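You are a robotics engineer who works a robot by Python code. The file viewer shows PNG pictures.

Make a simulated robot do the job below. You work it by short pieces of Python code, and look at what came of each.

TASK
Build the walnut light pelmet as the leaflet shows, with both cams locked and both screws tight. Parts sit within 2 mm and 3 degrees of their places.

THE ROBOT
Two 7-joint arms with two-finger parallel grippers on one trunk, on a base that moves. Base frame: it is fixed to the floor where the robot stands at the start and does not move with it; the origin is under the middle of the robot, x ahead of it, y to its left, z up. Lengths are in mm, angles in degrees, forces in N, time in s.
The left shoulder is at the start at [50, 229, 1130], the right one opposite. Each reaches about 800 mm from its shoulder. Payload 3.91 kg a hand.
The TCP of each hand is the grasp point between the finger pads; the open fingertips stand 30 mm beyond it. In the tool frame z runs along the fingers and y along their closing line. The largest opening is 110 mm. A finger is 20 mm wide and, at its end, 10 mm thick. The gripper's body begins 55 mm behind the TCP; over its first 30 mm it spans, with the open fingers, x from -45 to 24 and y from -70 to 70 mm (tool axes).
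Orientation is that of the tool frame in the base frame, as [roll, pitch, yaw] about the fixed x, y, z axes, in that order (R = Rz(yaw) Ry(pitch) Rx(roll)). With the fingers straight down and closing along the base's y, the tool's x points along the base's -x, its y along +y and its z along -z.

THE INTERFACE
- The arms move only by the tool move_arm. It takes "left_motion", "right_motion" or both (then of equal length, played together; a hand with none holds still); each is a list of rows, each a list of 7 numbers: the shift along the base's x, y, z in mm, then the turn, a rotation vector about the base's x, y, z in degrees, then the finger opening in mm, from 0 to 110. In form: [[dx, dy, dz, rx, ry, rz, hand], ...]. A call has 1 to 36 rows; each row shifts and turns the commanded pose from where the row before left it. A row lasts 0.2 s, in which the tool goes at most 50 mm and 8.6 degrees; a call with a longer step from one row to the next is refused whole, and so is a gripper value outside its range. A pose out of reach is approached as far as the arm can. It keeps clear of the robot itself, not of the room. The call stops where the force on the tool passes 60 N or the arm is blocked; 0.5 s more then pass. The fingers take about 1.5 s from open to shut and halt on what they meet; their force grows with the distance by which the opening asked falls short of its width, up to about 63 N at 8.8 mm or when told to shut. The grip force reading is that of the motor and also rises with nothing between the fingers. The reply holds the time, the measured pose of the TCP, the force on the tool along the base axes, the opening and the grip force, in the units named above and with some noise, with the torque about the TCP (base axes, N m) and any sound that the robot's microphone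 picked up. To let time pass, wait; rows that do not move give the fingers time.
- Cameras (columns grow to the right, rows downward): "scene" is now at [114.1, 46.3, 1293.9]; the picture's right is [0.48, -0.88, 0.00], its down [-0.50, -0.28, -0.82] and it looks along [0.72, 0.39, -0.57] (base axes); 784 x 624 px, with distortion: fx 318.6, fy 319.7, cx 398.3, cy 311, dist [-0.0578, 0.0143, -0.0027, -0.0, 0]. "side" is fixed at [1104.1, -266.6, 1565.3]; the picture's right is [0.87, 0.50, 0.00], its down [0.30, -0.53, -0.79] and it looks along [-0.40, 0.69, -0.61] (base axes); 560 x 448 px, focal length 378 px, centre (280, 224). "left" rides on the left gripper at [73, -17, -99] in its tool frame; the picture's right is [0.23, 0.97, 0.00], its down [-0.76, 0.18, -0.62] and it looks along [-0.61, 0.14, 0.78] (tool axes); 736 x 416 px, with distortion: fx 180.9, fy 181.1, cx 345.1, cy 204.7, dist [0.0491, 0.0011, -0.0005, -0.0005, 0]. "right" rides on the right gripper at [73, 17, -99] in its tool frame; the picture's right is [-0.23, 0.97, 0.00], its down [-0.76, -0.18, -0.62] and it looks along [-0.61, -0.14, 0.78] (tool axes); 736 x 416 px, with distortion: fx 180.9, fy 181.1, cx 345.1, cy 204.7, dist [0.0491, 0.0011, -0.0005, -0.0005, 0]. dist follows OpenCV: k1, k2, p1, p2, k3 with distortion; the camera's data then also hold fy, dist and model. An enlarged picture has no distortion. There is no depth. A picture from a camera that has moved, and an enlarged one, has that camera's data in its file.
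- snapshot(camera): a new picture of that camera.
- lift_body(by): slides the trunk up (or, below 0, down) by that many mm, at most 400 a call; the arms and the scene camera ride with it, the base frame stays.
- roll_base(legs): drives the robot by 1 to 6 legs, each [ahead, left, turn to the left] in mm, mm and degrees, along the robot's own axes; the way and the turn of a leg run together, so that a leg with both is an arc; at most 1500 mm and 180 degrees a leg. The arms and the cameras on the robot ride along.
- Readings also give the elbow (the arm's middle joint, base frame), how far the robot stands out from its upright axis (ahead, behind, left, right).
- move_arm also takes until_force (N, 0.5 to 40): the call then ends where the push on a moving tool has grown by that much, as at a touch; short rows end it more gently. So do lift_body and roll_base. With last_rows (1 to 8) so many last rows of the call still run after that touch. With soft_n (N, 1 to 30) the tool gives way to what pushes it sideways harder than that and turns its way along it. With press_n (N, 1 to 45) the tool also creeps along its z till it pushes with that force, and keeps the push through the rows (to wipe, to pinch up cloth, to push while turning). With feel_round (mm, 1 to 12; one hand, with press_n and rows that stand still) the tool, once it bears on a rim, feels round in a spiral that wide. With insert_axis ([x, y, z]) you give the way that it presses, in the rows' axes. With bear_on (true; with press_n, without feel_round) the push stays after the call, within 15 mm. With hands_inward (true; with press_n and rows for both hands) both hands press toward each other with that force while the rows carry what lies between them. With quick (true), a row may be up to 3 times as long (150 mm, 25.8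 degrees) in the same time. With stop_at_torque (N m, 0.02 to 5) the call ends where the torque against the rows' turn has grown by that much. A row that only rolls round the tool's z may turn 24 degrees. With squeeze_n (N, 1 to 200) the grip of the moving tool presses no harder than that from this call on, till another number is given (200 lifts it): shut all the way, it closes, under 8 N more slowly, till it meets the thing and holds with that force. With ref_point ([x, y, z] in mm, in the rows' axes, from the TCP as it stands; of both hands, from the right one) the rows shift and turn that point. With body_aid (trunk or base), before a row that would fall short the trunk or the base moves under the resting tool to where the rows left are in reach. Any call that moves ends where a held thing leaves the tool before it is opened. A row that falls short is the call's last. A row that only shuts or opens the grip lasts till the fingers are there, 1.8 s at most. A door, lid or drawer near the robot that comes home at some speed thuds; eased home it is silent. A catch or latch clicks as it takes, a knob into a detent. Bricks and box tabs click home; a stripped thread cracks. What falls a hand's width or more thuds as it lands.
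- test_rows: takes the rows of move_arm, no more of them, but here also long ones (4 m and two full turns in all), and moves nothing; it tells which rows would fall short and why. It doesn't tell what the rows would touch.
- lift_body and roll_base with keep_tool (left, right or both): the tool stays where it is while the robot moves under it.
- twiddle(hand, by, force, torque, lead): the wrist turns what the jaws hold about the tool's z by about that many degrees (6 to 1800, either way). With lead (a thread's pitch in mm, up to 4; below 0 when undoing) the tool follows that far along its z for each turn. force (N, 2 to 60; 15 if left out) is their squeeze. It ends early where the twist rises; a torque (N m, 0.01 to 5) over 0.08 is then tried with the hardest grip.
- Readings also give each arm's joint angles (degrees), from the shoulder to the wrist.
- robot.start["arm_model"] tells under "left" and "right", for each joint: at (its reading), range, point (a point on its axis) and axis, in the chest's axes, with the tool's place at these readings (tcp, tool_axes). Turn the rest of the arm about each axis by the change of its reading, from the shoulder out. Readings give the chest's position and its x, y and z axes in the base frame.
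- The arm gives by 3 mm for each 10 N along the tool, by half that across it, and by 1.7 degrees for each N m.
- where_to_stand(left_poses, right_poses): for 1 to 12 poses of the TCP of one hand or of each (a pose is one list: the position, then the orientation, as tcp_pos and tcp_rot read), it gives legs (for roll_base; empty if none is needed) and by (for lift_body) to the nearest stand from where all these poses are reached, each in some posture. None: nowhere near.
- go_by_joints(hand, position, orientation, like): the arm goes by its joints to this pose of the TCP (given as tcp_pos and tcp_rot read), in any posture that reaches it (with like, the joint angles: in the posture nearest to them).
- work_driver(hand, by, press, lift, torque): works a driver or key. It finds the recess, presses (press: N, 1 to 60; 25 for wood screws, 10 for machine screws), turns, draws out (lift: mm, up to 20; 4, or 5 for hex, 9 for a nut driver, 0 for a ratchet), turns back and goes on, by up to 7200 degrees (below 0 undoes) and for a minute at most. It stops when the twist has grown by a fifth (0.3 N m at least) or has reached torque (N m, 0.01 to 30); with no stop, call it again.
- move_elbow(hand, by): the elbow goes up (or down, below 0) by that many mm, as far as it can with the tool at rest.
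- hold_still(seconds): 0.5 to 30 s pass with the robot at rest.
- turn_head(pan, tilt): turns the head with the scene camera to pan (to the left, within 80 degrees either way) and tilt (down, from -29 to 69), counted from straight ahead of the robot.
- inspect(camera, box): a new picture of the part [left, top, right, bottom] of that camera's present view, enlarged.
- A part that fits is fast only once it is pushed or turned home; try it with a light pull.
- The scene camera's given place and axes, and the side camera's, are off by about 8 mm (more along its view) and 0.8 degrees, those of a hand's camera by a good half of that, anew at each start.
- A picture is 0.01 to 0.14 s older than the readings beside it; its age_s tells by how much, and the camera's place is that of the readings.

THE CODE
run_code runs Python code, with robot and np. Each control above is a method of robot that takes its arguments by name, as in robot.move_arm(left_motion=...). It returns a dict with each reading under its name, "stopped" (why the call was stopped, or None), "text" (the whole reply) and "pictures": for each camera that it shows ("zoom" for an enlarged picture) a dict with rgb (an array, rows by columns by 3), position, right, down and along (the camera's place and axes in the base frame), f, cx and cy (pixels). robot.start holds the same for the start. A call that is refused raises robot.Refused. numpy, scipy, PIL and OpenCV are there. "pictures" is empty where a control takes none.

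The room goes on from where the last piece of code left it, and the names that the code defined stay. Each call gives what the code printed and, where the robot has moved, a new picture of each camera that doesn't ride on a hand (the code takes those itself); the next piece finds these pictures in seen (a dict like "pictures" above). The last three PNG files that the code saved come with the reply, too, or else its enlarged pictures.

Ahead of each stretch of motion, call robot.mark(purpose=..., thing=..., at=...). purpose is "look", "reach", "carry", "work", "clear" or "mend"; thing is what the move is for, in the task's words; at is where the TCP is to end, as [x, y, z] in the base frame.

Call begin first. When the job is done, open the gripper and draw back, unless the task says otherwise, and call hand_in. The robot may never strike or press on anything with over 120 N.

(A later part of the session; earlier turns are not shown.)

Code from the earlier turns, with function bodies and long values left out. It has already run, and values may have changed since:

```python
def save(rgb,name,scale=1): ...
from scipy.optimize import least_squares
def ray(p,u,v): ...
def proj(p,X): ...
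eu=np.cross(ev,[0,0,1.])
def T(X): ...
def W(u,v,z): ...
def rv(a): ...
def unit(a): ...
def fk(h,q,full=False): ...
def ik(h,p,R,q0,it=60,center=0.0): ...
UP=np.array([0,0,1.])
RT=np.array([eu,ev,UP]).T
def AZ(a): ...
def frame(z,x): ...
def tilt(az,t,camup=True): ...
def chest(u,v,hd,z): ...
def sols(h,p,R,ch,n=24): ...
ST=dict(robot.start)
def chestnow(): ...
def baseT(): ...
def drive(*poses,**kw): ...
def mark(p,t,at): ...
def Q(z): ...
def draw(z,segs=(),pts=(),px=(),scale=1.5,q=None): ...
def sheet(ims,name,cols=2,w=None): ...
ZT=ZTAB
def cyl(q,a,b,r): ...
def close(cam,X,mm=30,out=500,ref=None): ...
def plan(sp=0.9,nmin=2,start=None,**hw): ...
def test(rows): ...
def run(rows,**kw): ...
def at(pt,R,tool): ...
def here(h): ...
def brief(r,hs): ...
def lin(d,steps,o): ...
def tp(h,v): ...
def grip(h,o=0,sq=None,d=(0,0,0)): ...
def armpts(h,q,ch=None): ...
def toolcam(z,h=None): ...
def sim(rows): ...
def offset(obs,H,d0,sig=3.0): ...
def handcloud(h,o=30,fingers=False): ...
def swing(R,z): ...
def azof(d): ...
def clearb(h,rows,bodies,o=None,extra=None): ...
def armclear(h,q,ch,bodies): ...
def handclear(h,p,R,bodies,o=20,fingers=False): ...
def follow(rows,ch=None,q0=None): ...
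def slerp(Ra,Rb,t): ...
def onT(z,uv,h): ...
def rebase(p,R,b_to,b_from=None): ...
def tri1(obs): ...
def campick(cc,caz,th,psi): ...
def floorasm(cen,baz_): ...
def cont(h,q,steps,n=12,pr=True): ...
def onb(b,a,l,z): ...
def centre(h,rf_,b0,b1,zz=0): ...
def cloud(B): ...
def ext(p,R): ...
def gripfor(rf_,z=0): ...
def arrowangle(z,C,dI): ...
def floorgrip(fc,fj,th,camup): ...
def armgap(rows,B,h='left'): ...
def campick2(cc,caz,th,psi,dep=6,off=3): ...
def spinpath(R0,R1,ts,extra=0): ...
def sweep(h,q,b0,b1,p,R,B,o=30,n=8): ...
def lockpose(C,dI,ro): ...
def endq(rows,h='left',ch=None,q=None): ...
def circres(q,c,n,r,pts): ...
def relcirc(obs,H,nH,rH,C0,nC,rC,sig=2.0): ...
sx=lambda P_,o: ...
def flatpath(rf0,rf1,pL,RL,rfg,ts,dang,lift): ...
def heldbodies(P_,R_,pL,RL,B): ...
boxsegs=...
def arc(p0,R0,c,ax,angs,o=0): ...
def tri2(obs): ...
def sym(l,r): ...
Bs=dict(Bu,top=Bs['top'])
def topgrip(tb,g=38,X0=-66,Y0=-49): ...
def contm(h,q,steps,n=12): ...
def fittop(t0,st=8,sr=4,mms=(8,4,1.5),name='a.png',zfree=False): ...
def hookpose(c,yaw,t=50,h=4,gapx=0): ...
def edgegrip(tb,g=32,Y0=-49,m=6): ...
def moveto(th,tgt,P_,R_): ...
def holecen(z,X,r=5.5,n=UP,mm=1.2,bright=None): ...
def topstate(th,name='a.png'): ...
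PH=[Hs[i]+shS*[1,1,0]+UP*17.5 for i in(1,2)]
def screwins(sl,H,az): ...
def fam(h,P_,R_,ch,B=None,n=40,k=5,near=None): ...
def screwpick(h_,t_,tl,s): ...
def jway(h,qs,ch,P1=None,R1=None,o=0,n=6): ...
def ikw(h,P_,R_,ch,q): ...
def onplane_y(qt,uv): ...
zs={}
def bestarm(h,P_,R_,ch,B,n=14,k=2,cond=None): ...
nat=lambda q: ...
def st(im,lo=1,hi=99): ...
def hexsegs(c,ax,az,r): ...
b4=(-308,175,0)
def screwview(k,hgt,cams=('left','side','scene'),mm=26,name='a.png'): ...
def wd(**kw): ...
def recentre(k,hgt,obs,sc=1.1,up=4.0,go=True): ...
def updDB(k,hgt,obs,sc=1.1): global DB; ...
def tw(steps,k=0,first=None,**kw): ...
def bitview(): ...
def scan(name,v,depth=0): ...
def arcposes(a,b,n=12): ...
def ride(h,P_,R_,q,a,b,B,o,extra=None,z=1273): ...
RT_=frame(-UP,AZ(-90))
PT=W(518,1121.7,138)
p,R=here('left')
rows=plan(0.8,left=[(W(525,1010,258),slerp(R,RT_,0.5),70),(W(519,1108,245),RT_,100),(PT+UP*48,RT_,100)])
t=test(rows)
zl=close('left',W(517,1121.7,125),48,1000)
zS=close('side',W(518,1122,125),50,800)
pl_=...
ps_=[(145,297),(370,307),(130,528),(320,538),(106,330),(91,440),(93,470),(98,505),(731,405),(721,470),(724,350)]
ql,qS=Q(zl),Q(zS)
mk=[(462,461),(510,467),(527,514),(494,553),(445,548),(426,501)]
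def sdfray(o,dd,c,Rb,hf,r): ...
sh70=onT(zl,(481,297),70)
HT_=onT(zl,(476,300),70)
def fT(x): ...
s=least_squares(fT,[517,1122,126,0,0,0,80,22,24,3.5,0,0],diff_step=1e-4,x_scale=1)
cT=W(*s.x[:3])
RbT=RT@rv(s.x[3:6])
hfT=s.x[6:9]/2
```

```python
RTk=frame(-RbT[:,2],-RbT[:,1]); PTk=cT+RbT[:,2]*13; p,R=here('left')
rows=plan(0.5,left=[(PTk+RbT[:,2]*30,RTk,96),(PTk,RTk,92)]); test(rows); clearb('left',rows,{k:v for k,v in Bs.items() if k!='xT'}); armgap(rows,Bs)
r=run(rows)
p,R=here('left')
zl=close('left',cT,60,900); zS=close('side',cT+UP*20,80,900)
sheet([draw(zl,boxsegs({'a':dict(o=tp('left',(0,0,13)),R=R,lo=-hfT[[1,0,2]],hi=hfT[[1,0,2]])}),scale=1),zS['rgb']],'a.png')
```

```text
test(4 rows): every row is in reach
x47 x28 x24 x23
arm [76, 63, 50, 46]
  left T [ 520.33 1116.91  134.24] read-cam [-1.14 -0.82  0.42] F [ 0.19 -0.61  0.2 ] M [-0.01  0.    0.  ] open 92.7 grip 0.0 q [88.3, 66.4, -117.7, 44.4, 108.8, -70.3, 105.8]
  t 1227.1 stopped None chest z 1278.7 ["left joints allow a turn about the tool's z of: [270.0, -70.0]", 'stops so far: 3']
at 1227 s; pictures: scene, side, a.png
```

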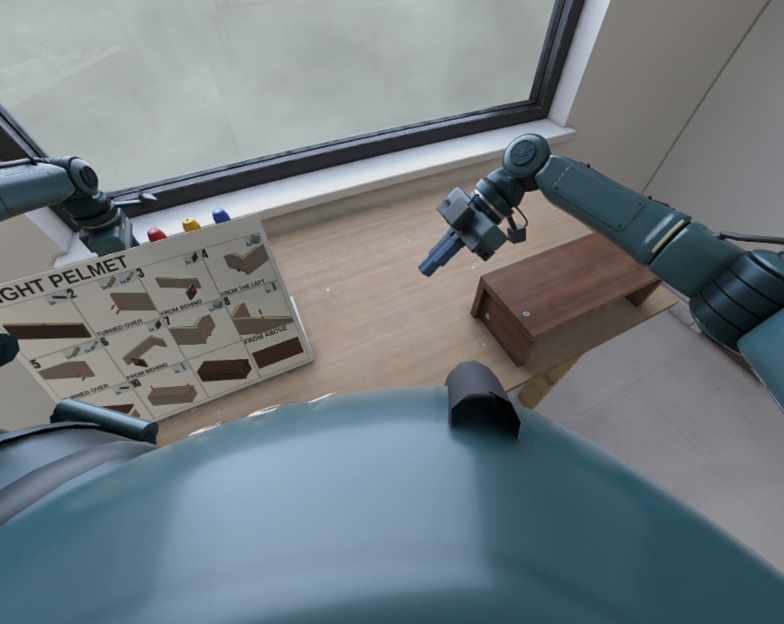

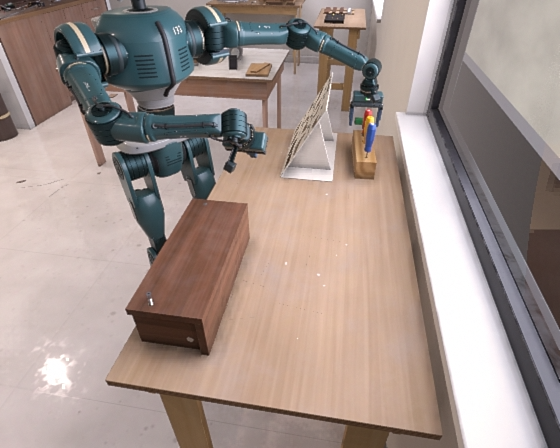

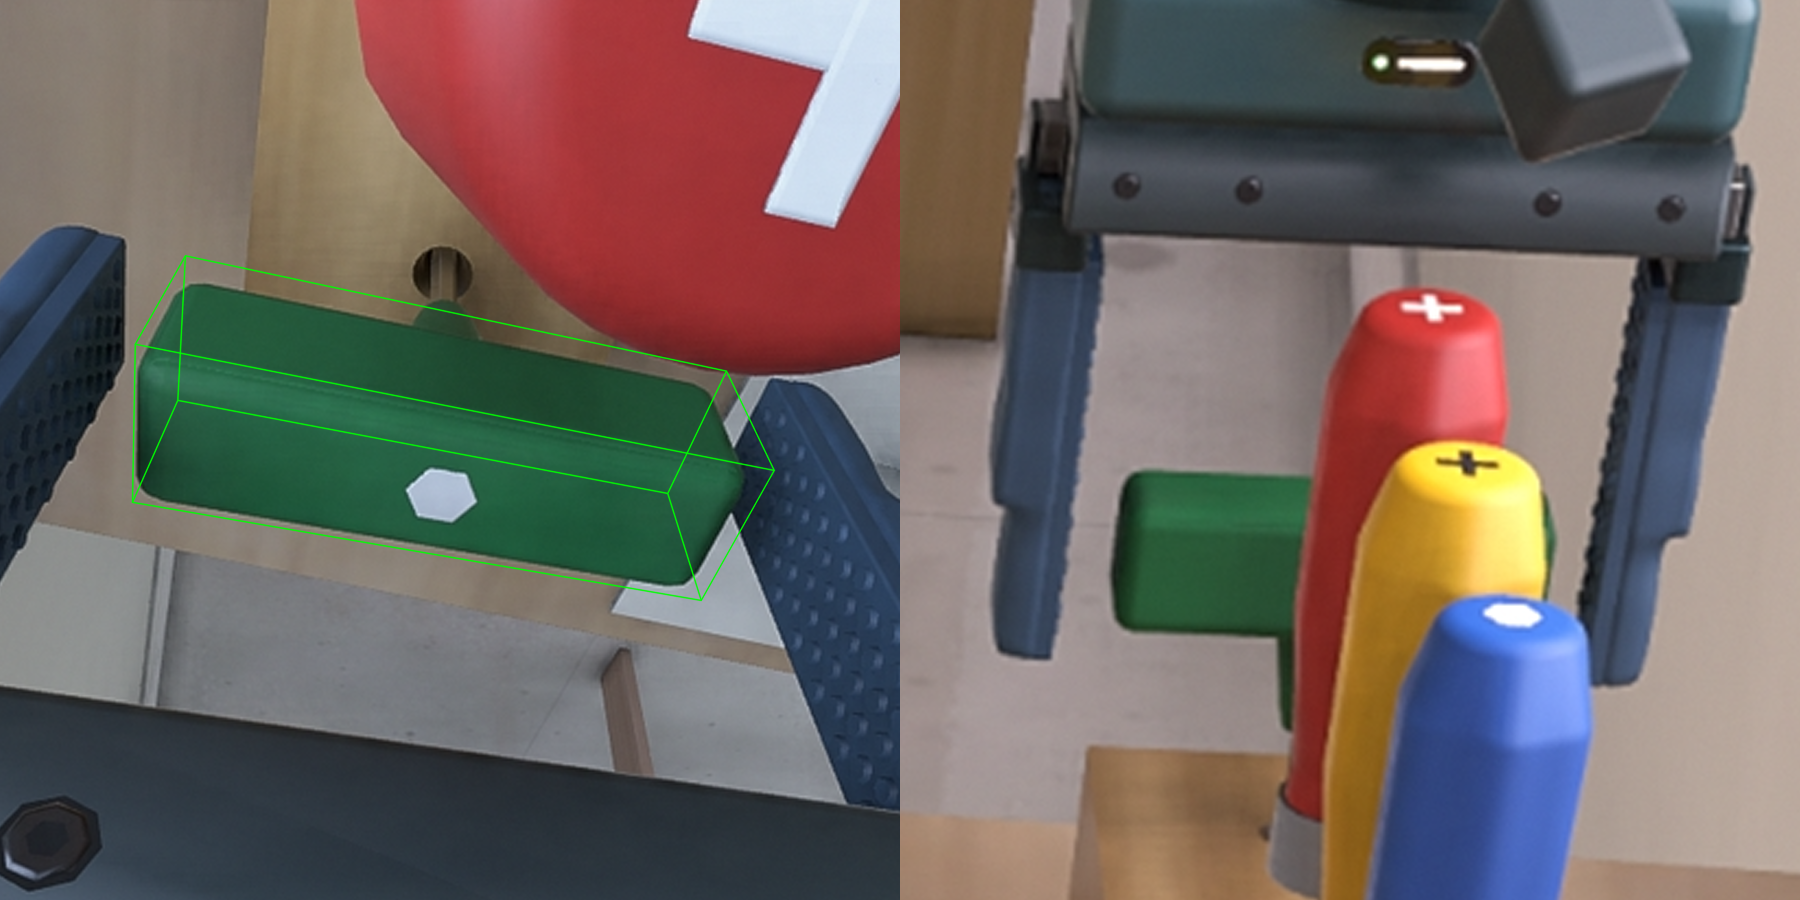

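```python
def fitbar(z,sil,mk,x0=(0,0,12,0,0,0),extra=None):
    qt=toolcam(z); F0=np.array([[0,-1,0],[-1,0,0],[0,0,-1.]]).T
    F0=RdummyF
    def f(x):
        c=x[:3]; Rb=rv(x[3:6])@F0; out=[sdfray(*ray(qt,*uv),c,Rb,hfT,5.1)/0.12 for uv in sil]; top=c+Rb[:,2]*hfT[2]
        for uv,an in zip(mk,(-60,-120,180,120,60,0)): out+=list((proj(qt,top+Rb@np.array([4.5*np.cos(np.radians(an)),4.5*np.sin(np.radians(an)),0]))-uv)/2.0)
        if extra: out+=list(extra(c,Rb,qt))
        return np.array(out)
    s=least_squares(f,np.array(x0,float)+1e-3,x_scale=1,diff_step=None); print(s.x.round(2),'rms',np.sqrt((s.fun**2).mean()).round(2),np.sqrt(np.diag(np.linalg.inv(s.jac.T@s.jac))).round(2)); return s.x[:3],rv(s.x[3:6])@F0
RdummyF=np.round(RTk.T@RbT)
def ex(c,Rb,qt):
    o,dd=ray(qt,445,275); X=R.T@(sh70-p); a=Rb[:,2]; n=unit(np.cross(dd,a)); return [((c-o)@n)/0.3]
cB,RB_=fitbar(zl,[(215,285),(450,333),(690,381),(170,502),(400,543),(670,584),(138,385),(139,470),(738,500),(702,567),(150,350),(180,297),(716,403),(737,458)],[(424,467),(463,471),(477,498),(456,522),(419,517),(406,490)],extra=ex)
print('shaft at rack in tool',R.T@(onT(zl,(445,273),70)-p))
```

```text
[-1.17 -0.61 12.79 -0.39  1.1  -0.8 ] rms 1.33 [0.08 0.05 0.12 0.21 0.45 0.17]
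shaft at rack in tool [-0.24 -0.72 64.3 ]
at 1227 s; pictures: none, as the robot has not moved
```

```python
r=grip('left',0,200)
PTG,RTG=here('left'); bTG=baseT(); qTG=np.array(ST['left_joint angles'])
LT=131.0; drvT=np.array([[0,0,z_] for z_ in np.linspace(30,LT,12)])
BT={k:v for k,v in Bs.items() if k!='xT'}
ch=chestnow(); p,R=here('left'); ch4=chest(*b4,1278)
for ax in (-150,-130,-170):
    print(ax,[ (round(m),np.round(q).astype(int).tolist(),np.round(T(el)).astype(int).tolist()) for m,q,el in sols('left',PH[1]+UP*(29+LT+6),frame(-UP,AZ(ax)),ch4,24) if q[5]<0 and q[1]<100][:3])
pl,Rl_=rebase(PH[1]+UP*200,frame(-UP,AZ(-150)),b4); print(T(pl),T(here('right')[0]))
```

```text
left T [ 520.39 1116.86  134.28] read-cam [-1.15 -0.9   0.47] F [ 0.34 -0.24 -0.2 ] M [-0.02 -0.   -0.03] open 75.3 grip 62.3 q [88.3, 66.4, -117.6, 44.5, 108.8, -70.3, 105.8]
  t 1228.1 stopped None chest z 1278.7 ['left_mean force: [-0.27, 0.23, 0.19]', 'right_mean force: [-0.1, 0.24, -0.22]', "left joints allow a turn about the tool's z of: [270.0, -70.0]", 'stops so far: 3']
-150 [(8, [81, 2, -73, 93, 82, -107, 119], [50, 395, 396]), (4, [77, 1, -69, 93, 78, -111, 118], [46, 389, 377]), (0, [74, -1, -65, 93, 74, -115, 117], [42, 381, 359])]
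-130 [(24, [115, 1, -109, 93, 115, -72, 134], [26, 393, 563]), (23, [119, 0, -113, 93, 121, -68, 131], [16, 384, 583]), (19, [92, 4, -84, 93, 92, -96, 139], [52, 406, 449])]
-170 [(25, [114, 2, -107, 93, 114, -73, 94], [28, 394, 558]), (22, [95, 4, -87, 93, 95, -93, 99], [52, 407, 463]), (16, [88, 4, -81, 93, 89, -99, 99], [53, 404, 432])]
[ 34.79 580.82 324.48] [180.66 604.12 224.2 ]
at 1228 s; pictures: scene, side
```

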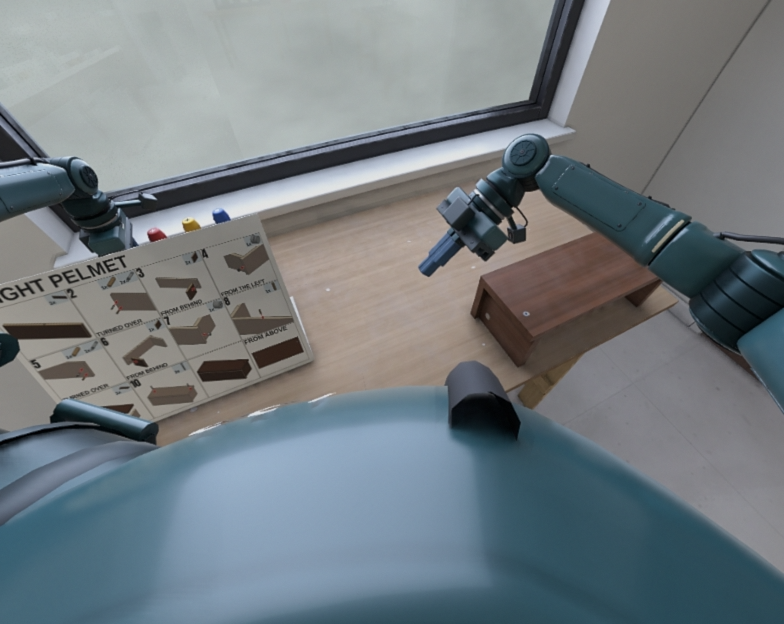

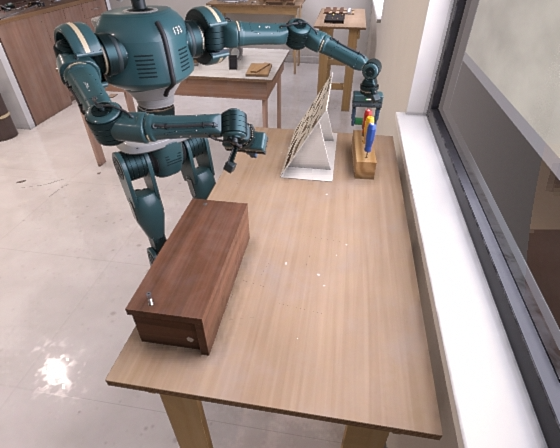

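```python
def armcloud(h,q,ch):
    c,Rc=ch; p,R,P,A=fk(h,q,True); sh,el,wr=[c+Rc@P[i] for i in(1,3,5)]; t=np.linspace(0,1,14)[:,None]; tc=c+Rc@p; Rt=Rc@R
    pts=np.r_[sh+(el-sh)*t,el+(wr-el)*t,wr+(tc-Rt[:,2]*90-wr)*t[::3]]; rad=np.r_[np.full(14,62.),np.linspace(62,45,14),np.full(5,45.)]
    return pts,rad,tc,Rt
def sweepclear(qr,ch,H,ztcp):
    "right arm and hand against the solid that the rolling left hand sweeps"
    pts,rad,tc,Rt=armcloud('right',qr,ch); hc=tc+handcloud('right',5,True)@Rt.T; pts=np.r_[pts,hc]; rad=np.r_[rad,np.zeros(len(hc))]
    rr=np.linalg.norm((pts-H)[:,:2],axis=1); z=pts[:,2]-ZT-ztcp; out=[]
    for R0,z0,z1 in [(8,-131,0),(58,-30,55),(85,55,130),(105,75,135),(60,130,240)]:
        out.append(round((np.hypot(np.maximum(rr-R0,0),np.maximum(np.maximum(z0-z,z-z1),0))-rad).min()))
    return out
for az,tl in [(40,55),(30,55),(45,62),(35,62)]:
    Rr=tilt(az,tl,False); Pr=at(W(75,300,124.5),Rr,(10,0,30))
    s_=[x for x in sols('right',Pr,Rr,ch4,24) if x[1][5]<0 and x[1][1]<110][:3]
    print(az,tl,'hand',round(handclear('right',Pr,Rr,Bs,5,False)))
    for m,q,el in s_: print('   ',round(m),np.round(q).astype(int).tolist(),np.round(T(el)).astype(int).tolist(),sweepclear(q,ch4,PH[1],252),round(armclear('right',q,ch4,Bs)))
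print('old hold',sweepclear(np.array([68.5,11.2,-79.3,57.3,115.3,-77.8,-87.8]),ch4,PH[1],252))
```

```text
40 55 hand 37
    29 [71, 10, -110, 115, 6, -68, 90] [32, -89, 332] [49, -7, -29, -28, 43] 115
    29 [42, 14, -85, 115, -1, -69, 58] [-52, -109, 212] [74, 24, 27, 25, 95] 95
    29 [46, 14, -88, 115, 0, -69, 62] [-38, -110, 225] [70, 20, 22, 25, 95] 97
30 55 hand 37
    31 [48, 9, -92, 113, -4, -80, 73] [-28, -83, 231] [72, 22, 24, 32, 101] 95
    31 [43, 9, -88, 113, -6, -80, 67] [-48, -83, 211] [81, 31, 35, 41, 111] 93
    31 [33, 8, -79, 113, -11, -78, 57] [-88, -77, 179] [96, 46, 50, 50, 119] 95
45 62 hand 28
    28 [9, 8, -56, 116, -5, -54, 18] [-199, -79, 134] [74, 30, 39, 41, 111] 101
    28 [30, 17, -76, 116, -7, -56, 46] [-105, -125, 177] [74, 30, 39, 41, 111] 92
    28 [15, 11, -62, 116, -6, -55, 27] [-170, -97, 143] [74, 30, 39, 41, 111] 99
35 62 hand 28
    29 [55, 12, -102, 115, -10, -73, 83] [-7, -99, 260] [71, 21, 23, 30, 99] 97
    29 [41, 14, -89, 115, -14, -70, 68] [-58, -107, 206] [91, 41, 52, 59, 128] 93
    29 [63, 10, -109, 115, -7, -74, 92] [15, -88, 293] [60, 10, 2, 6, 76] 104
old hold [73, 11, -16, -28, 43]
at 1228 s; pictures: none, as the robot has not moved
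```

```python
for b in [(-350,190,0),(-370,210,0),(-350,230,-6)]:
    chb=chest(*b,1278); print(b)
    for az,tl,v in [(30,58,335),(40,58,345)]:
        Rr=tilt(az,tl,False); Pr=at(W(75,v,124.5),Rr,(10,0,30))
        for q3 in(-70,-90,-110):
            q=np.array([25-(q3+70)*1.1,10,q3,105,0,-70,45-(q3+70)]); c_,Rc=chb; q,e=ik('right',Rc.T@(Pr-c_),Rc.T@Rr,q,150)
            print('  ',az,v,np.round(q).astype(int).tolist(),round(e,1),np.round(armpts('right',q,chb)['elbow']),sweepclear(q,chb,PH[1],252),sweepclear(q,chb,PH[0],252))
    print('  left',[ (round(m),np.round(q).astype(int).tolist(),np.round(T(el)).astype(int).tolist()) for m,q,el in sols('left',PH[1]+UP*(29+LT+6),frame(-UP,AZ(-150)),chb,24) if q[5]<0 and q[1]<100][:2])
```

```text
(-350, 190, 0)
   30 335 [28, 3, -71, 105, -14, -69, 49] 0.0 [-149.  -37.  166.] [126, 76, 79, 75, 143] [107, 78, 104, 108, 179]
   30 335 [47, 7, -88, 105, -6, -73, 69] 0.0 [-74. -55. 225.] [93, 43, 44, 48, 119] [107, 78, 104, 108, 179]
   30 335 [66, 5, -105, 105, 3, -73, 90] 0.0 [-19. -45. 304.] [66, 12, -8, -10, 61] [107, 78, 104, 108, 179]
   40 345 [31, 6, -70, 105, -4, -62, 42] 0.0 [-134.  -54.  175.] [106, 56, 60, 51, 120] [96, 81, 104, 109, 180]
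   40 345 [50, 10, -88, 105, 0, -62, 64] 0.0 [-64. -72. 238.] [80, 30, 31, 37, 107] [96, 81, 104, 109, 180]
   40 345 [69, 7, -106, 105, 4, -61, 86] 0.0 [-13. -60. 319.] [60, 5, -16, -18, 53] [96, 81, 104, 109, 180]
  left [(23, [97, 0, -91, 81, 97, -90, 111], [8, 401, 475]), (23, [98, 0, -92, 81, 98, -90, 111], [7, 401, 480])]
(-370, 210, 0)
   30 335 [29, 6, -68, 105, -10, -67, 48] 0.0 [-162.  -34.  170.] [131, 81, 81, 75, 143] [107, 78, 104, 108, 179]
   30 335 [48, 10, -86, 105, -4, -69, 69] 0.0 [-90. -56. 232.] [100, 50, 48, 49, 120] [107, 78, 104, 108, 179]
   30 335 [67, 9, -105, 105, 3, -70, 90] 0.0 [-37. -46. 312.] [76, 22, -1, -7, 64] [107, 78, 104, 108, 179]
   40 345 [32, 9, -68, 105, 0, -59, 40] 0.0 [-148.  -52.  181.] [111, 61, 62, 51, 120] [96, 81, 104, 109, 180]
   40 345 [51, 13, -87, 105, 3, -59, 63] 0.0 [-82. -72. 246.] [86, 36, 33, 37, 108] [96, 81, 104, 109, 180]
   40 345 [70, 11, -107, 105, 5, -57, 86] 0.0 [-32. -60. 328.] [69, 14, -9, -15, 56] [96, 81, 104, 109, 180]
  left [(14, [115, -9, -116, 72, 124, -73, 100], [-42, 373, 559]), (11, [84, -6, -73, 72, 78, -104, 106], [-15, 386, 409])]
(-350, 230, -6)
   30 335 [28, 6, -71, 107, -9, -66, 46] 0.0 [-173.  -30.  168.] [134, 84, 83, 75, 143] [107, 78, 104, 108, 179]
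   30 335 [48, 9, -89, 107, -4, -68, 67] 0.0 [-100.  -55.  229.] [105, 55, 52, 53, 124] [107, 78, 104, 108, 179]
   30 335 [67, 6, -106, 107, 3, -69, 88] 0.0 [-45. -48. 310.] [80, 27, 4, -2, 69] [107, 78, 104, 108, 179]
   40 345 [32, 9, -71, 107, 1, -58, 38] 0.0 [-159.  -48.  178.] [114, 64, 63, 51, 120] [96, 81, 104, 109, 180]
   40 345 [51, 12, -90, 107, 3, -58, 61] 0.0 [-91. -71. 243.] [90, 40, 37, 40, 110] [96, 81, 104, 109, 180]
   40 345 [70, 9, -108, 107, 4, -56, 84] 0.0 [-41. -62. 325.] [72, 18, -5, -11, 60] [96, 81, 104, 109, 180]
  left [(10, [84, -1, -74, 80, 81, -105, 115], [28, 396, 408]), (2, [76, -4, -64, 80, 70, -113, 112], [18, 382, 370])]
at 1228 s; pictures: none, as the robot has not moved
```

```python
b6=(-350,215,-4); ch6=chest(*b6,1278); ch=chestnow()
Rr=tilt(30,58,False); Pr=at(W(75,335,124.5),Rr,(10,0,30))
RR=frame(-UP,AZ(-150)); PR=PH[1]+UP*(29.5+LT+35)
pl,Rl_=rebase(PR,RR,b6); pr,Rr_=rebase(Pr+UP*62,Rr,b6); p,R=here('left'); p_r,R_r=here('right'); print(T(pl),T(pr),azof(Rl_[:,0]))
Rv=swing(R,-UP)
wl=[(p-R[:,2]*85,R,0),(W(495,1105,285),Rv,0),(W(465,1020,335),slerp(Rv,Rl_,0.08),0),(W(455,860,350),slerp(Rv,Rl_,0.25),0),(W(370,720,355),slerp(Rv,Rl_,0.5),0),(W(220,615,345),slerp(Rv,Rl_,0.78),0),(pl,Rl_,0)]
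wr=[((p_r+pr)/2+eu*10,slerp(R_r,Rr_,0.5),0),(pr,Rr_,0)]
rl=plan(0.9,left=wl)['left']; n=len(rl); rr=plan(0.9,right=wr)['right']; print(n,len(rr))
rr=plan(0.9,nmin=max(len(rr),int(n*0.62)),right=wr)['right']; rr=np.vstack([rr,np.zeros((n-len(rr),7))])
rows={'left':rl,'right':rr}; test(rows); follow(rows); clearb('left',rows,BT,76,drvT); clearb('right',rows,Bs); armgap(rows,Bs,'left'); armgap(rows,Bs,'right')
from scipy.spatial import cKDTree
def mutual(rows,ol,extra):
    S_=sim(rows); qs={h:np.array(ST[h+'_joint angles']) for h in('left','right')}; c_,Rc=chestnow(); out=[]
    for i in range(len(rows['left'])):
        cl={}
        for h in qs:
            P_,R_=S_[h][i] if h in S_ else here0[h]; qs[h],e=ik(h,Rc.T@(P_-c_),Rc.T@R_,qs[h]); pts,rad,tc,Rt=armcloud(h,qs[h],(c_,Rc))
            hc=handcloud(h,ol if h=='left' else 5,True); hc=np.vstack([hc,extra]) if h=='left' else hc
            cl[h]=(np.r_[pts[6:],P_+hc@R_.T],np.r_[rad[6:],np.zeros(len(hc))])
        D=np.linalg.norm(cl['left'][0][:,None]-cl['right'][0][None],axis=2)-cl['left'][1][:,None]-cl['right'][1][None]; out.append(round(D.min()))
    print('mutual',out)
mutual(rows,76,drvT); print(np.round(rl[:5],1))
```

```text
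[ 66.79 543.07 319.98] [173.49 733.19 210.88] 176.03349593442934
26 16
test(26 rows): every row is in reach
   left [  89.   67. -118.   44.  108.  -71.  106.] 0.0 el [ 239. 1151.  427.]
   left [ 117.   75. -115.   67.   95.  -94.  118.] 0.0 el [ 210. 1197.  473.]
   left [ 115.   56. -111.   70.  103.  -94.  121.] 0.0 el [ 248. 1103.  511.]
   left [ 111.   36. -106.   74.  107.  -92.  116.] 0.0 el [254. 998. 529.]
   left [ 110.   17. -101.   82.  109.  -88.  114.] 0.0 el [228. 901. 535.]
   left [108.   0. -98.  80. 109. -85. 112.] 0.0 el [180. 821. 529.]
   left [108.   0. -98.  80. 109. -85. 112.] 0.0 el [180. 821. 529.]
   right [ 74.  14. -77.  65. 116. -80. -78.] 0.0 el [-128.  433.  357.]
   right [ 71.  24. -83.  93.  96. -45. -35.] 0.0 el [-174.  404.  347.]
   right [ 63.  20. -84. 112.  30. -51.  41.] 0.0 el [-168.  428.  302.]
   right [ 51.   7. -84. 113.   2. -78.  64.] 0.0 el [-143.  496.  246.]
   right [ 51.   7. -84. 113.   2. -78.  64.] 0.0 el [-143.  496.  246.]
   right [ 51.   7. -84. 113.   2. -78.  64.] 0.0 el [-143.  496.  246.]
   right [ 51.   7. -84. 113.   2. -78.  64.] 0.0 el [-143.  496.  246.]
x-31 x-34 x4 x40 x36 x27 x37 x46 l50 l52 l52 l49 l48 l56 l79 l107 l137 l168 t194 t165 t143 t125 t109 t96 t88 t85
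t88 t86 t84 t83 t85 t92 t102 t116 t133 t152 l165 l160 l155 l151 l149 l148 l148 l148 l148 l148 l148 l148 l148 l148 l148 l148
arm [50, 67, 94, 119, 140, 156, 168, 178, 184, 189, 193, 197, 201, 205, 209, 214, 218, 221, 224, 228, 232, 237, 242, 248, 252, 254]
arm [181, 179, 176, 174, 173, 172, 173, 174, 174, 170, 166, 161, 155, 149, 146, 145, 145, 145, 145, 145, 145, 145, 145, 145, 145, 145]
mutual [442, 440, 434, 432, 428, 415, 399, 381, 347, 315, 285, 256, 228, 203, 177, 152, 126, 104, 95, 77, 69, 64, 70, 81, 72, 69]
[[  0.2  -0.3   7.9   0.    0.    0.    0. ]
 [  0.5  -0.9  23.8   0.    0.    0.    0. ]
 [ -0.1  -2.1  39.7  -0.1  -0.   -0.    0. ]
 [ -6.9  -6.5  38.5  -0.7  -0.4  -0.    0. ]
 [ -9.9 -14.4  35.3  -1.   -0.5  -0.5   0. ]]
at 1228 s; pictures: scene, side
```

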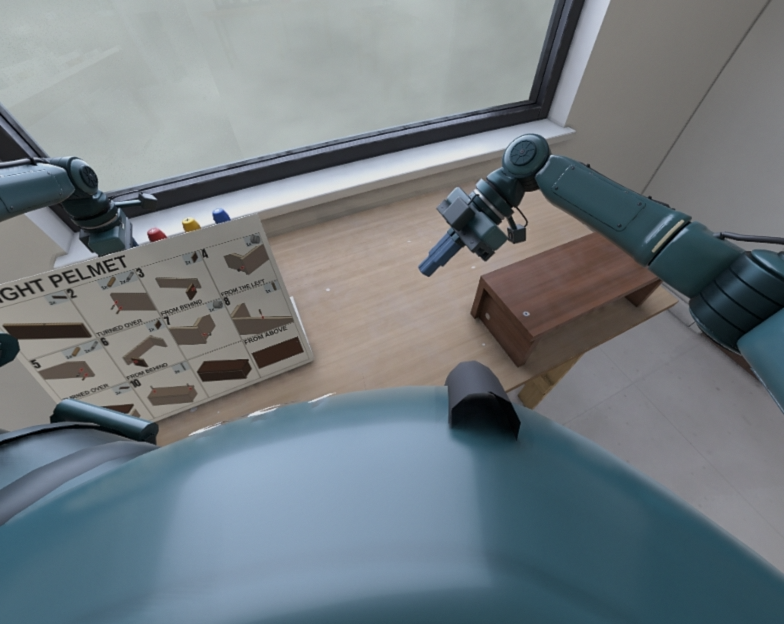

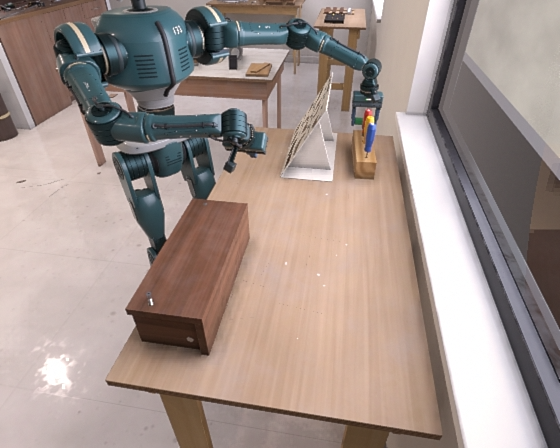

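```python
wl[0]=(p-R[:,2]*112,R,0); wl[1]=(W(490,1098,298),Rv,0)
rl=plan(0.85,left=wl)['left']; n=len(rl)
rr=plan(0.9,nmin=int(n*0.62),right=wr)['right']; rr=np.vstack([rr,np.zeros((n-len(rr),7))])
rows={'left':rl,'right':rr}; t=test(rows); clearb('left',rows,BT,76,drvT); print(np.round(rl[:5],1))
ride('left',pl,Rl_,endq(rows),baseT(),b6,BT,76,drvT,1278); ride('right',pr,Rr_,endq(rows,'right'),baseT(),b6,Bs,5,None,1278)
mark('carry','T-handled hex key',PR)
if 'every row' in t: r=run(rows)
```

```text
test(28 rows): every row is in reach
x-31 x-32 x0 x36 x40 x30 x32 x42 x48 l50 l52 l52 l49 l48 l54 l73 l99 l126 l154 l183 t182 t157 t138 t122 t107 t95 t88 t85
[[  0.1  -0.3   7.4   0.    0.    0.    0. ]
 [  0.4  -0.8  22.1   0.    0.    0.    0. ]
 [  0.7  -1.4  36.8   0.    0.    0.    0. ]
 [ -0.7  -2.7  36.6  -0.1  -0.1  -0.    0. ]
 [ -9.7 -10.6  33.7  -0.9  -0.5  -0.    0. ]]
left to85/255 to67/273 to64/293 to64/316 to64/340 to64/341 to64/341 to64/341 to64/333 to64/327 to64/320 sc46/315 sc35/313
right le148/145 le181/144 to159/144 to132/148 to110/152 to96/154 to75/154 to62/149 to61/141 to61/132 to61/128 to61/126 to61/127
  left T [ 65.63 544.08 320.27] read-cam [ 0.31 -0.34  0.48] F [-0.23  0.52 -1.5 ] M [-0.01 -0.04 -0.02] open 75.3 grip 61.9 q [107.7, 0.1, -98.6, 80.0, 109.1, -84.9, 112.0]
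  right T [173.   734.31 210.38] read-cam [ 0.73 -1.11 -0.13] F [ 0.09 -0.04  0.5 ] M [-0.02 -0.02 -0.01] open 0.0 grip 46.9 q [48.5, 6.3, -81.2, 112.9, 1.4, -77.9, 60.4]
  t 1234.2 stopped None chest z 1279.5 ["left joints allow a turn about the tool's z of: [280.0, -80.0]", "right joints allow a turn about the tool's z of: [80.0, -100.0]", 'stops so far: 3']
at 1234 s; pictures: scene, side
```

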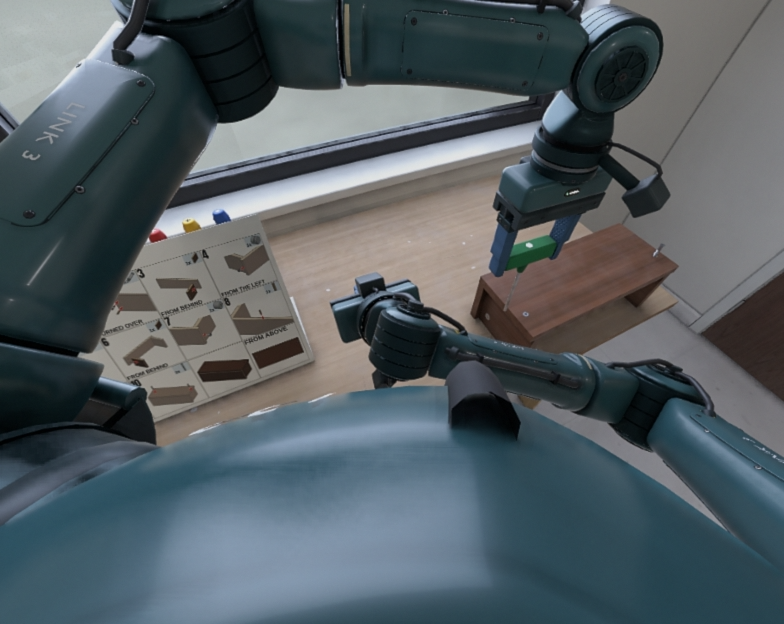

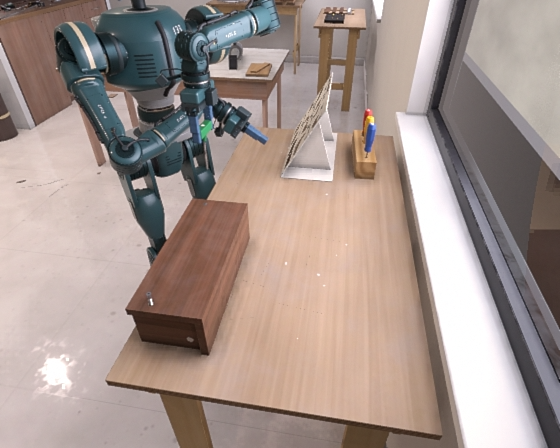

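```python
p,R=here('left'); tip=tp('left',(0,0,LT))
for cam in ['left','side','scene']: zs[cam]=close(cam,tp('left',(0,0,LT-10)),25,560)
sheet([draw(zs[c],[(tip,tip-R[:,2]*30)],scale=1.1) for c in ['left','side','scene']],'a.png',3)
```

```text
at 1234 s; pictures: a.png
```

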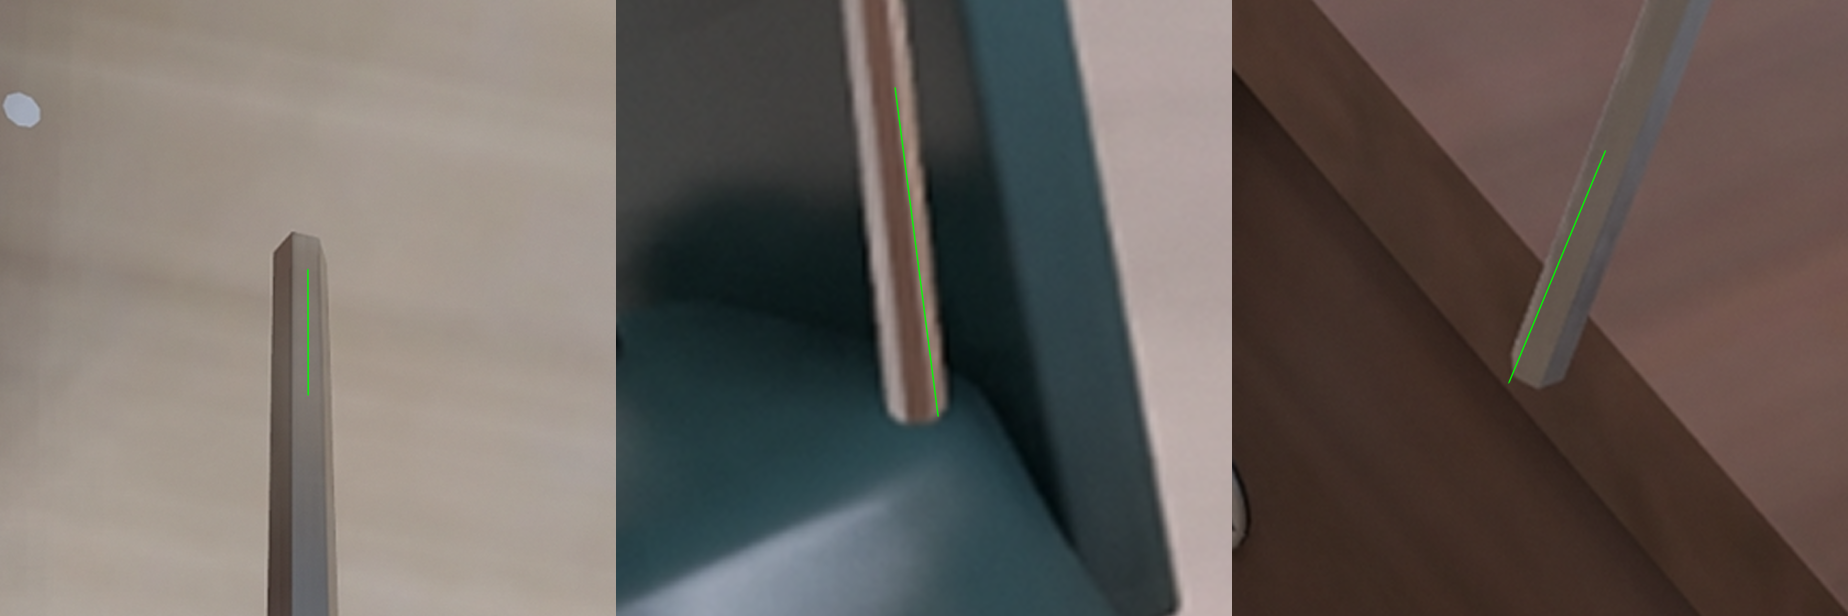

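```python
X,e=tri2([(zs['side'],(302/1.1,410/1.1)),(zs['scene'],(307/1.1,362/1.1))]); t=R.T@(X-p); o,dd=ray(toolcam(zs['left']),300/1.1,260/1.1); DB=o+dd*(t[2]-o[2])/dd[2]; print(t,e,DB)
r=drive(b6); brief(r,['left','right'])
p,R=here('left'); tip=tp('left',DB)
for cam in ['left','side','scene']: zs[cam]=close(cam,PH[1]+UP*45,40,600)
sheet([draw(zs[c],[(tip,tip-R[:,2]*30)]+cyl(Q(zs[c]),PH[1],PH[1]+UP*29.5,3.5),scale=1.05) for c in ['left','side','scene']],'a.png',3)
print(T(np.array(ST['right_elbow'])))
```

```text
[  0.37  -2.33 129.09] [0.23, 0.23] [  1.15  -0.94 129.09]
drive [[ 120. -665.   34.]] -> [-347.29  211.54   -4.27] None
  left T [ 73.63 102.25 319.95] read-cam [-0.16 -0.76  0.9 ] F [-0.45 -0.04 -0.6 ] M [ 0.02  0.   -0.01] open 75.3 grip 62.4 q [107.8, -0.3, -98.6, 79.5, 109.2, -85.3, 111.9]
  right T [ 55.62 321.73 209.5 ] read-cam [ 1.27 -1.07  1.55] F [ 0.53  0.54 -0.3 ] M [ 0.    0.01 -0.03] open 0.0 grip 46.9 q [48.5, 6.4, -81.2, 112.9, 1.4, -77.9, 60.4]
  t 1240.7 stopped None chest z 1278.4 ['stops so far: 3']
[-82.98 -52.19 236.15]
at 1241 s; pictures: scene, side, a.png
```

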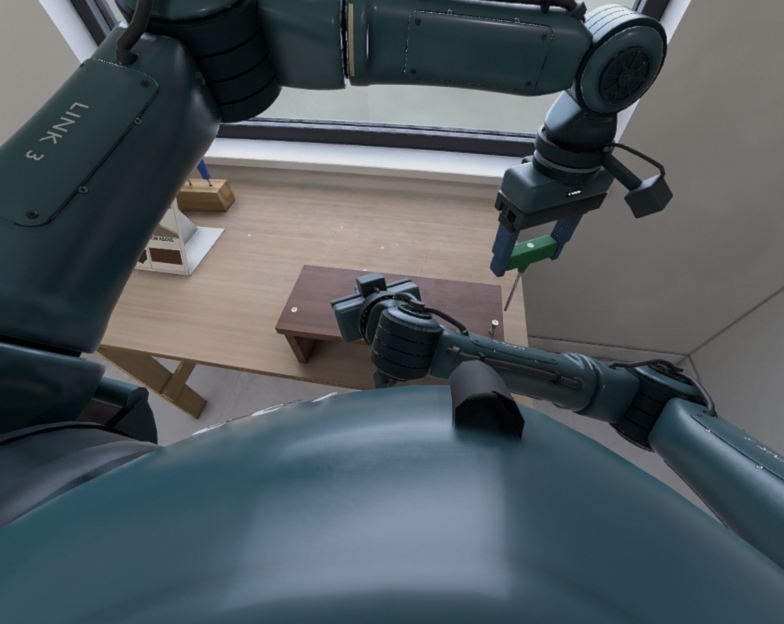

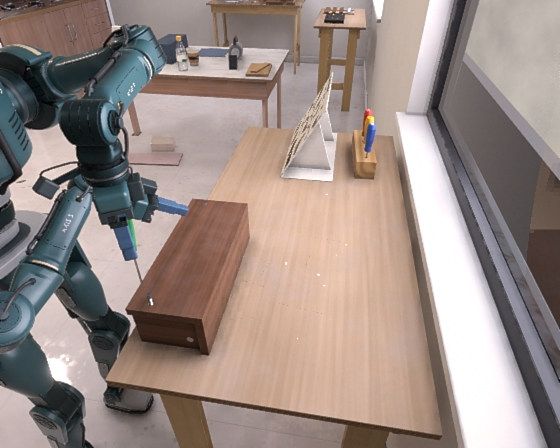

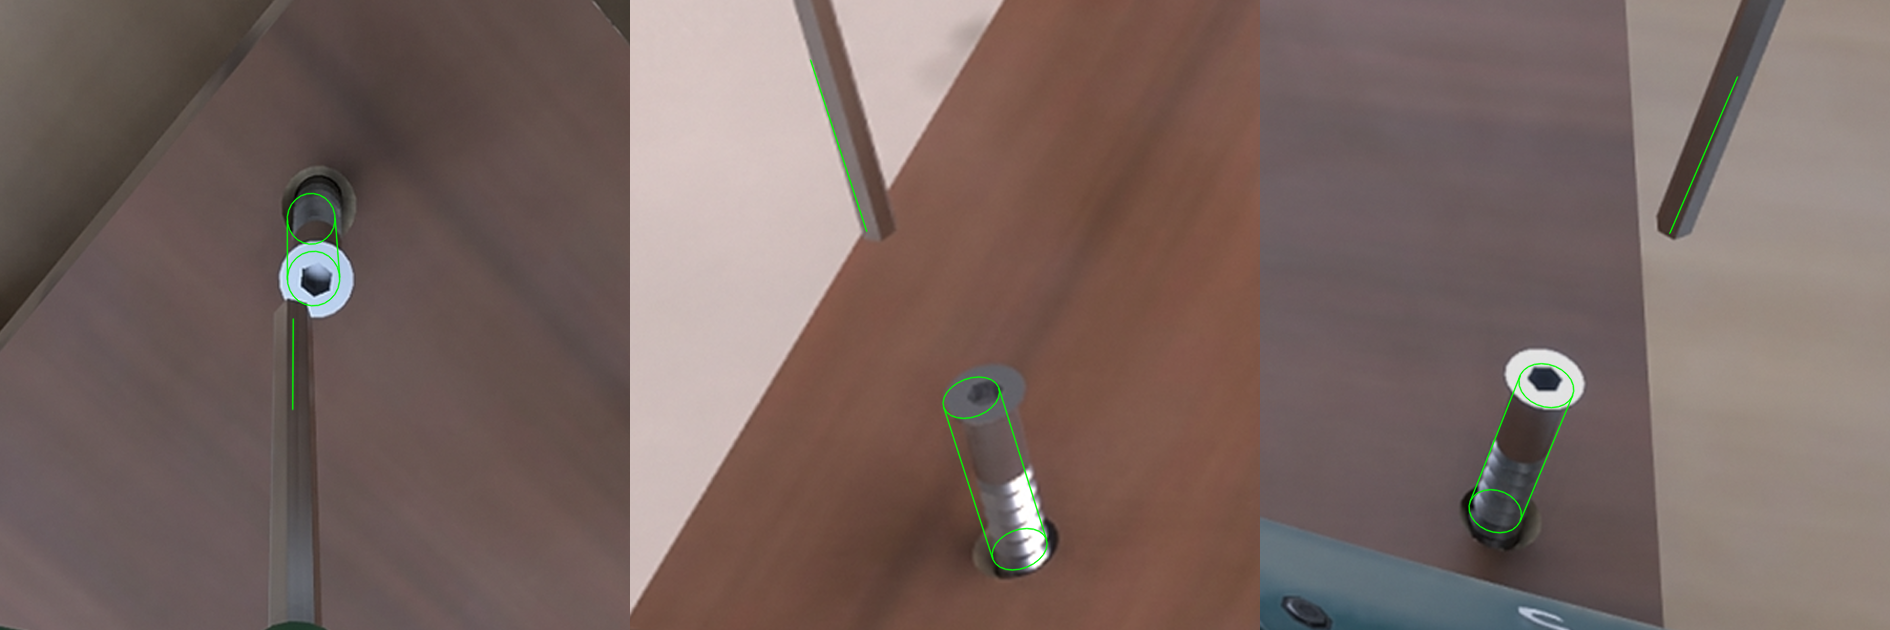

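```python
k=1.05; HR=PH[1]+UP*29.5; KK=1
d=offset([(zs['left'],(316/k,279/k),(292/k,317/k)),(zs['side'],(352/k,393/k),(249/k,228/k)),(zs['scene'],(285/k,379/k),(414/k,225/k))],HR,HR-tip)
h3,e=tri2([(zs['side'],(352/k,393/k)),(zs['scene'],(285/k,379/k))]); o3,e2=tri2([(zs['side'],(386/k,548/k)),(zs['scene'],(241/k,518/k))]); print(T(h3),e,T(o3),e2)
rows=plan(0.6,nmin=4,left=[(p+d+UP*6,R,0)],right=[(Pr+UP*25,Rr,0),(Pr+UP*3,Rr,0)]); test(rows); clearb('right',rows,Bs)
mark('reach','right screw',p+d+UP*6)
r=run(rows)
mark('work','top board',Pr)
r=run({'right':np.zeros((4,7))},press_n=25,insert_axis=[0,0,-1],bear_on=True)
print(T(np.array(ST['right_elbow'])),sweepclear(np.array(ST['right_joint angles']),chestnow(),PH[1],250))
for cam in ['left','side','scene']: zs[cam]=close(cam,HR,22,560)
sheet([draw(zs[c],scale=1.1) for c in ['left','side','scene']],'a.png',3)
```

```text
offset [  2.25   6.73 -37.09] prior [  2.47   6.22 -36.88] res [-0.35  0.55 -1.11  0.6  -0.74 -0.26 -0.13  0.13 -0.07]
[ 76.34 108.05 154.27] [0.31, 0.31] [ 74.56 107.24 124.57] [0.46, 0.46]
test(4 rows): every row is in reach
t52 t29 t9 t2
  left T [ 75.37 110.77 290.02] read-cam [-0.54 -1.88 -1.27] F [-0.04  0.45 -1.  ] M [ 0.    0.01 -0.03] open 75.3 grip 62.6 q [104.9, 0.8, -100.6, 81.6, 106.4, -82.5, 112.6]
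  right T [ 59.53 323.48 153.95] read-cam [-0.33 -0.18 -1.3 ] F [0.27 0.97 0.3 ] M [ 0.01  0.01 -0.01] open 0.0 grip 46.4 q [44.2, 7.1, -85.3, 106.3, -5.2, -70.5, 64.1]
  t 1241.9 stopped None chest z 1278.3 ["left joints allow a turn about the tool's z of: [280.0, -60.0]", "right joints allow a turn about the tool's z of: [80.0, -100.0]", 'stops so far: 3']
  right T [ 59.53 325.54 147.05] read-cam [-0.89  0.77  1.1 ] F [-0.46 -0.36 23.8 ] M [ 0.22 -0.4   0.  ] open 0.0 grip 47.1 q [42.8, 7.3, -85.8, 105.3, -8.4, -68.1, 65.2]
  t 1242.9 stopped None chest z 1279.3 ['left_mean force: [-0.12, -0.01, -0.87]', 'right_mean force: [-0.13, -0.61, 11.07]', 'right_still pressing with: 25', "right joints allow a turn about the tool's z of: [80.0, -110.0]", 'stops so far: 3']
[-102.86  -56.18  210.15] [109, 59, 60, 62, 133]
at 1243 s; pictures: scene, side, a.png
```

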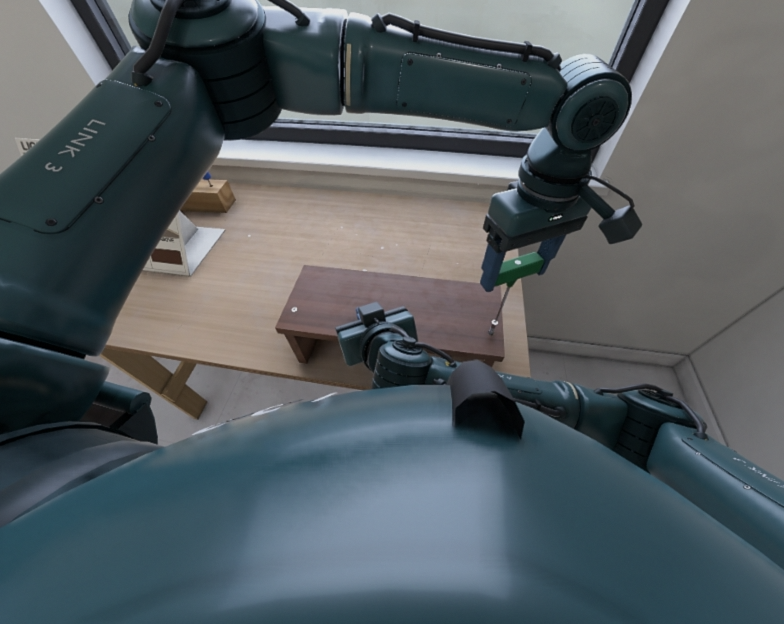

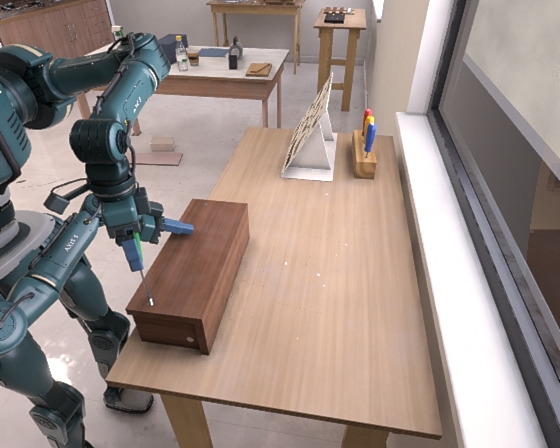

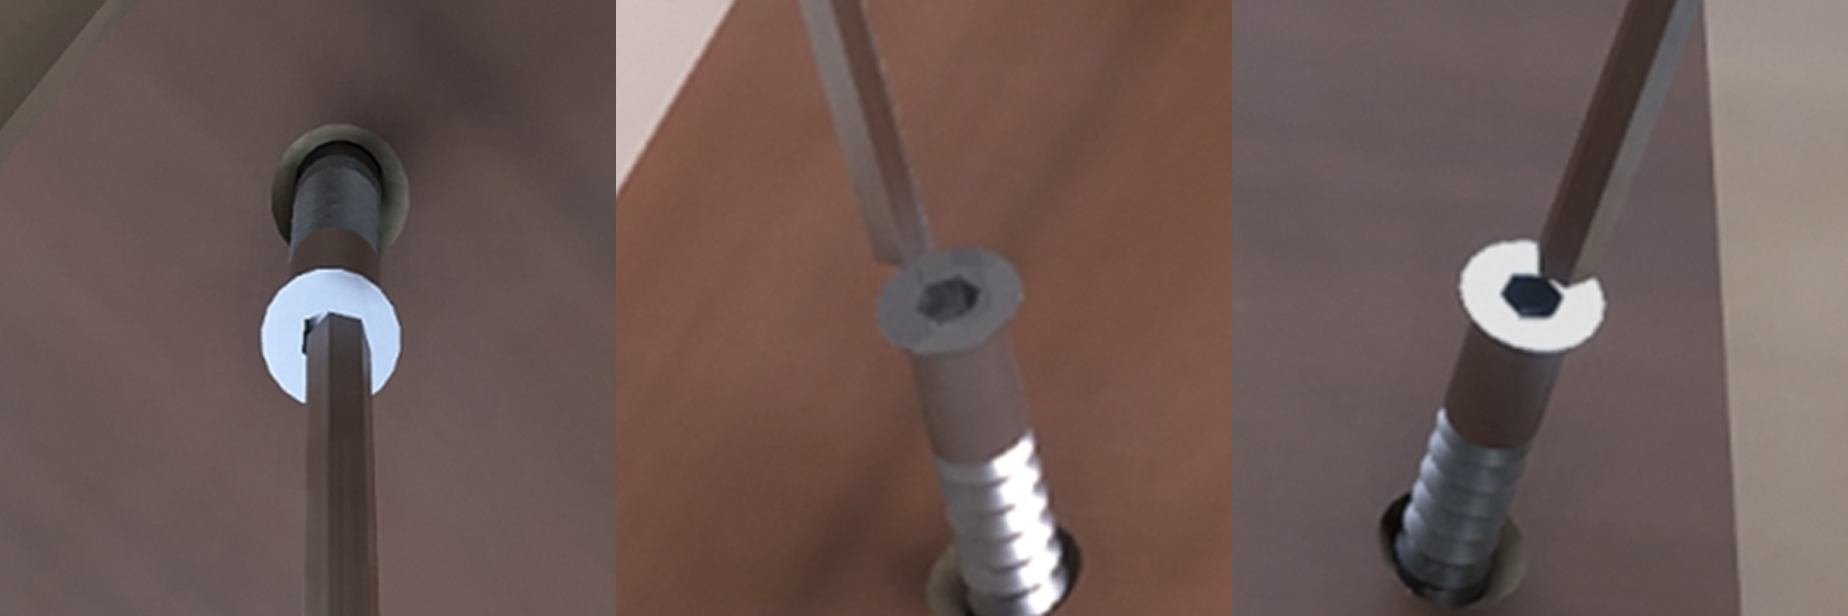

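```python
k=1.1; d=offset([(zs['left'],(331/k,338/k),(338/k,345/k)),(zs['side'],(333/k,300/k),(287/k,240/k)),(zs['scene'],(300/k,295/k),(335/k,260/k))],HR,-UP*6)
if np.linalg.norm((RT.T@d)[:2])<1.9:
    mark('work','right screw',here('left')[0]-UP*38)
    r=wd(by=3600,press=25,lift=5,torque=3.0)
    screwview(1,22)
```

```text
offset [ 1.58  0.77 -6.8 ] prior [ 0.  0. -6.] res [ 0.22 -0.41 -0.03  0.27 -0.29 -0.62  0.4   0.43 -0.27]
  left T [ 72.43 108.38 285.03] read-cam [-0.53  0.69  0.53] F [-0.09 -0.5  -0.7 ] M [-0.01  0.04  0.03] open 75.3 grip 62.5 q [88.1, 1.3, -81.5, 82.5, 86.9, -98.5, -137.7]
  right T [ 57.83 327.1  147.37] read-cam [ 0.53 -0.68  0.68] F [-0.26  0.42 25.2 ] M [ 0.23 -0.46 -0.02] open 0.0 grip 46.7 q [42.5, 7.4, -86.0, 105.0, -9.2, -67.5, 65.6]
  t 1306.8 stopped None chest z 1281.6 ['right_still pressing with: 25', 'stops so far: 3', 'turned: 220.0']
tip [ 74.31 108.91 155.94] lean [0.18 0.27] x az -42.563122931657674
at 1307 s; pictures: scene, side, a.png
```

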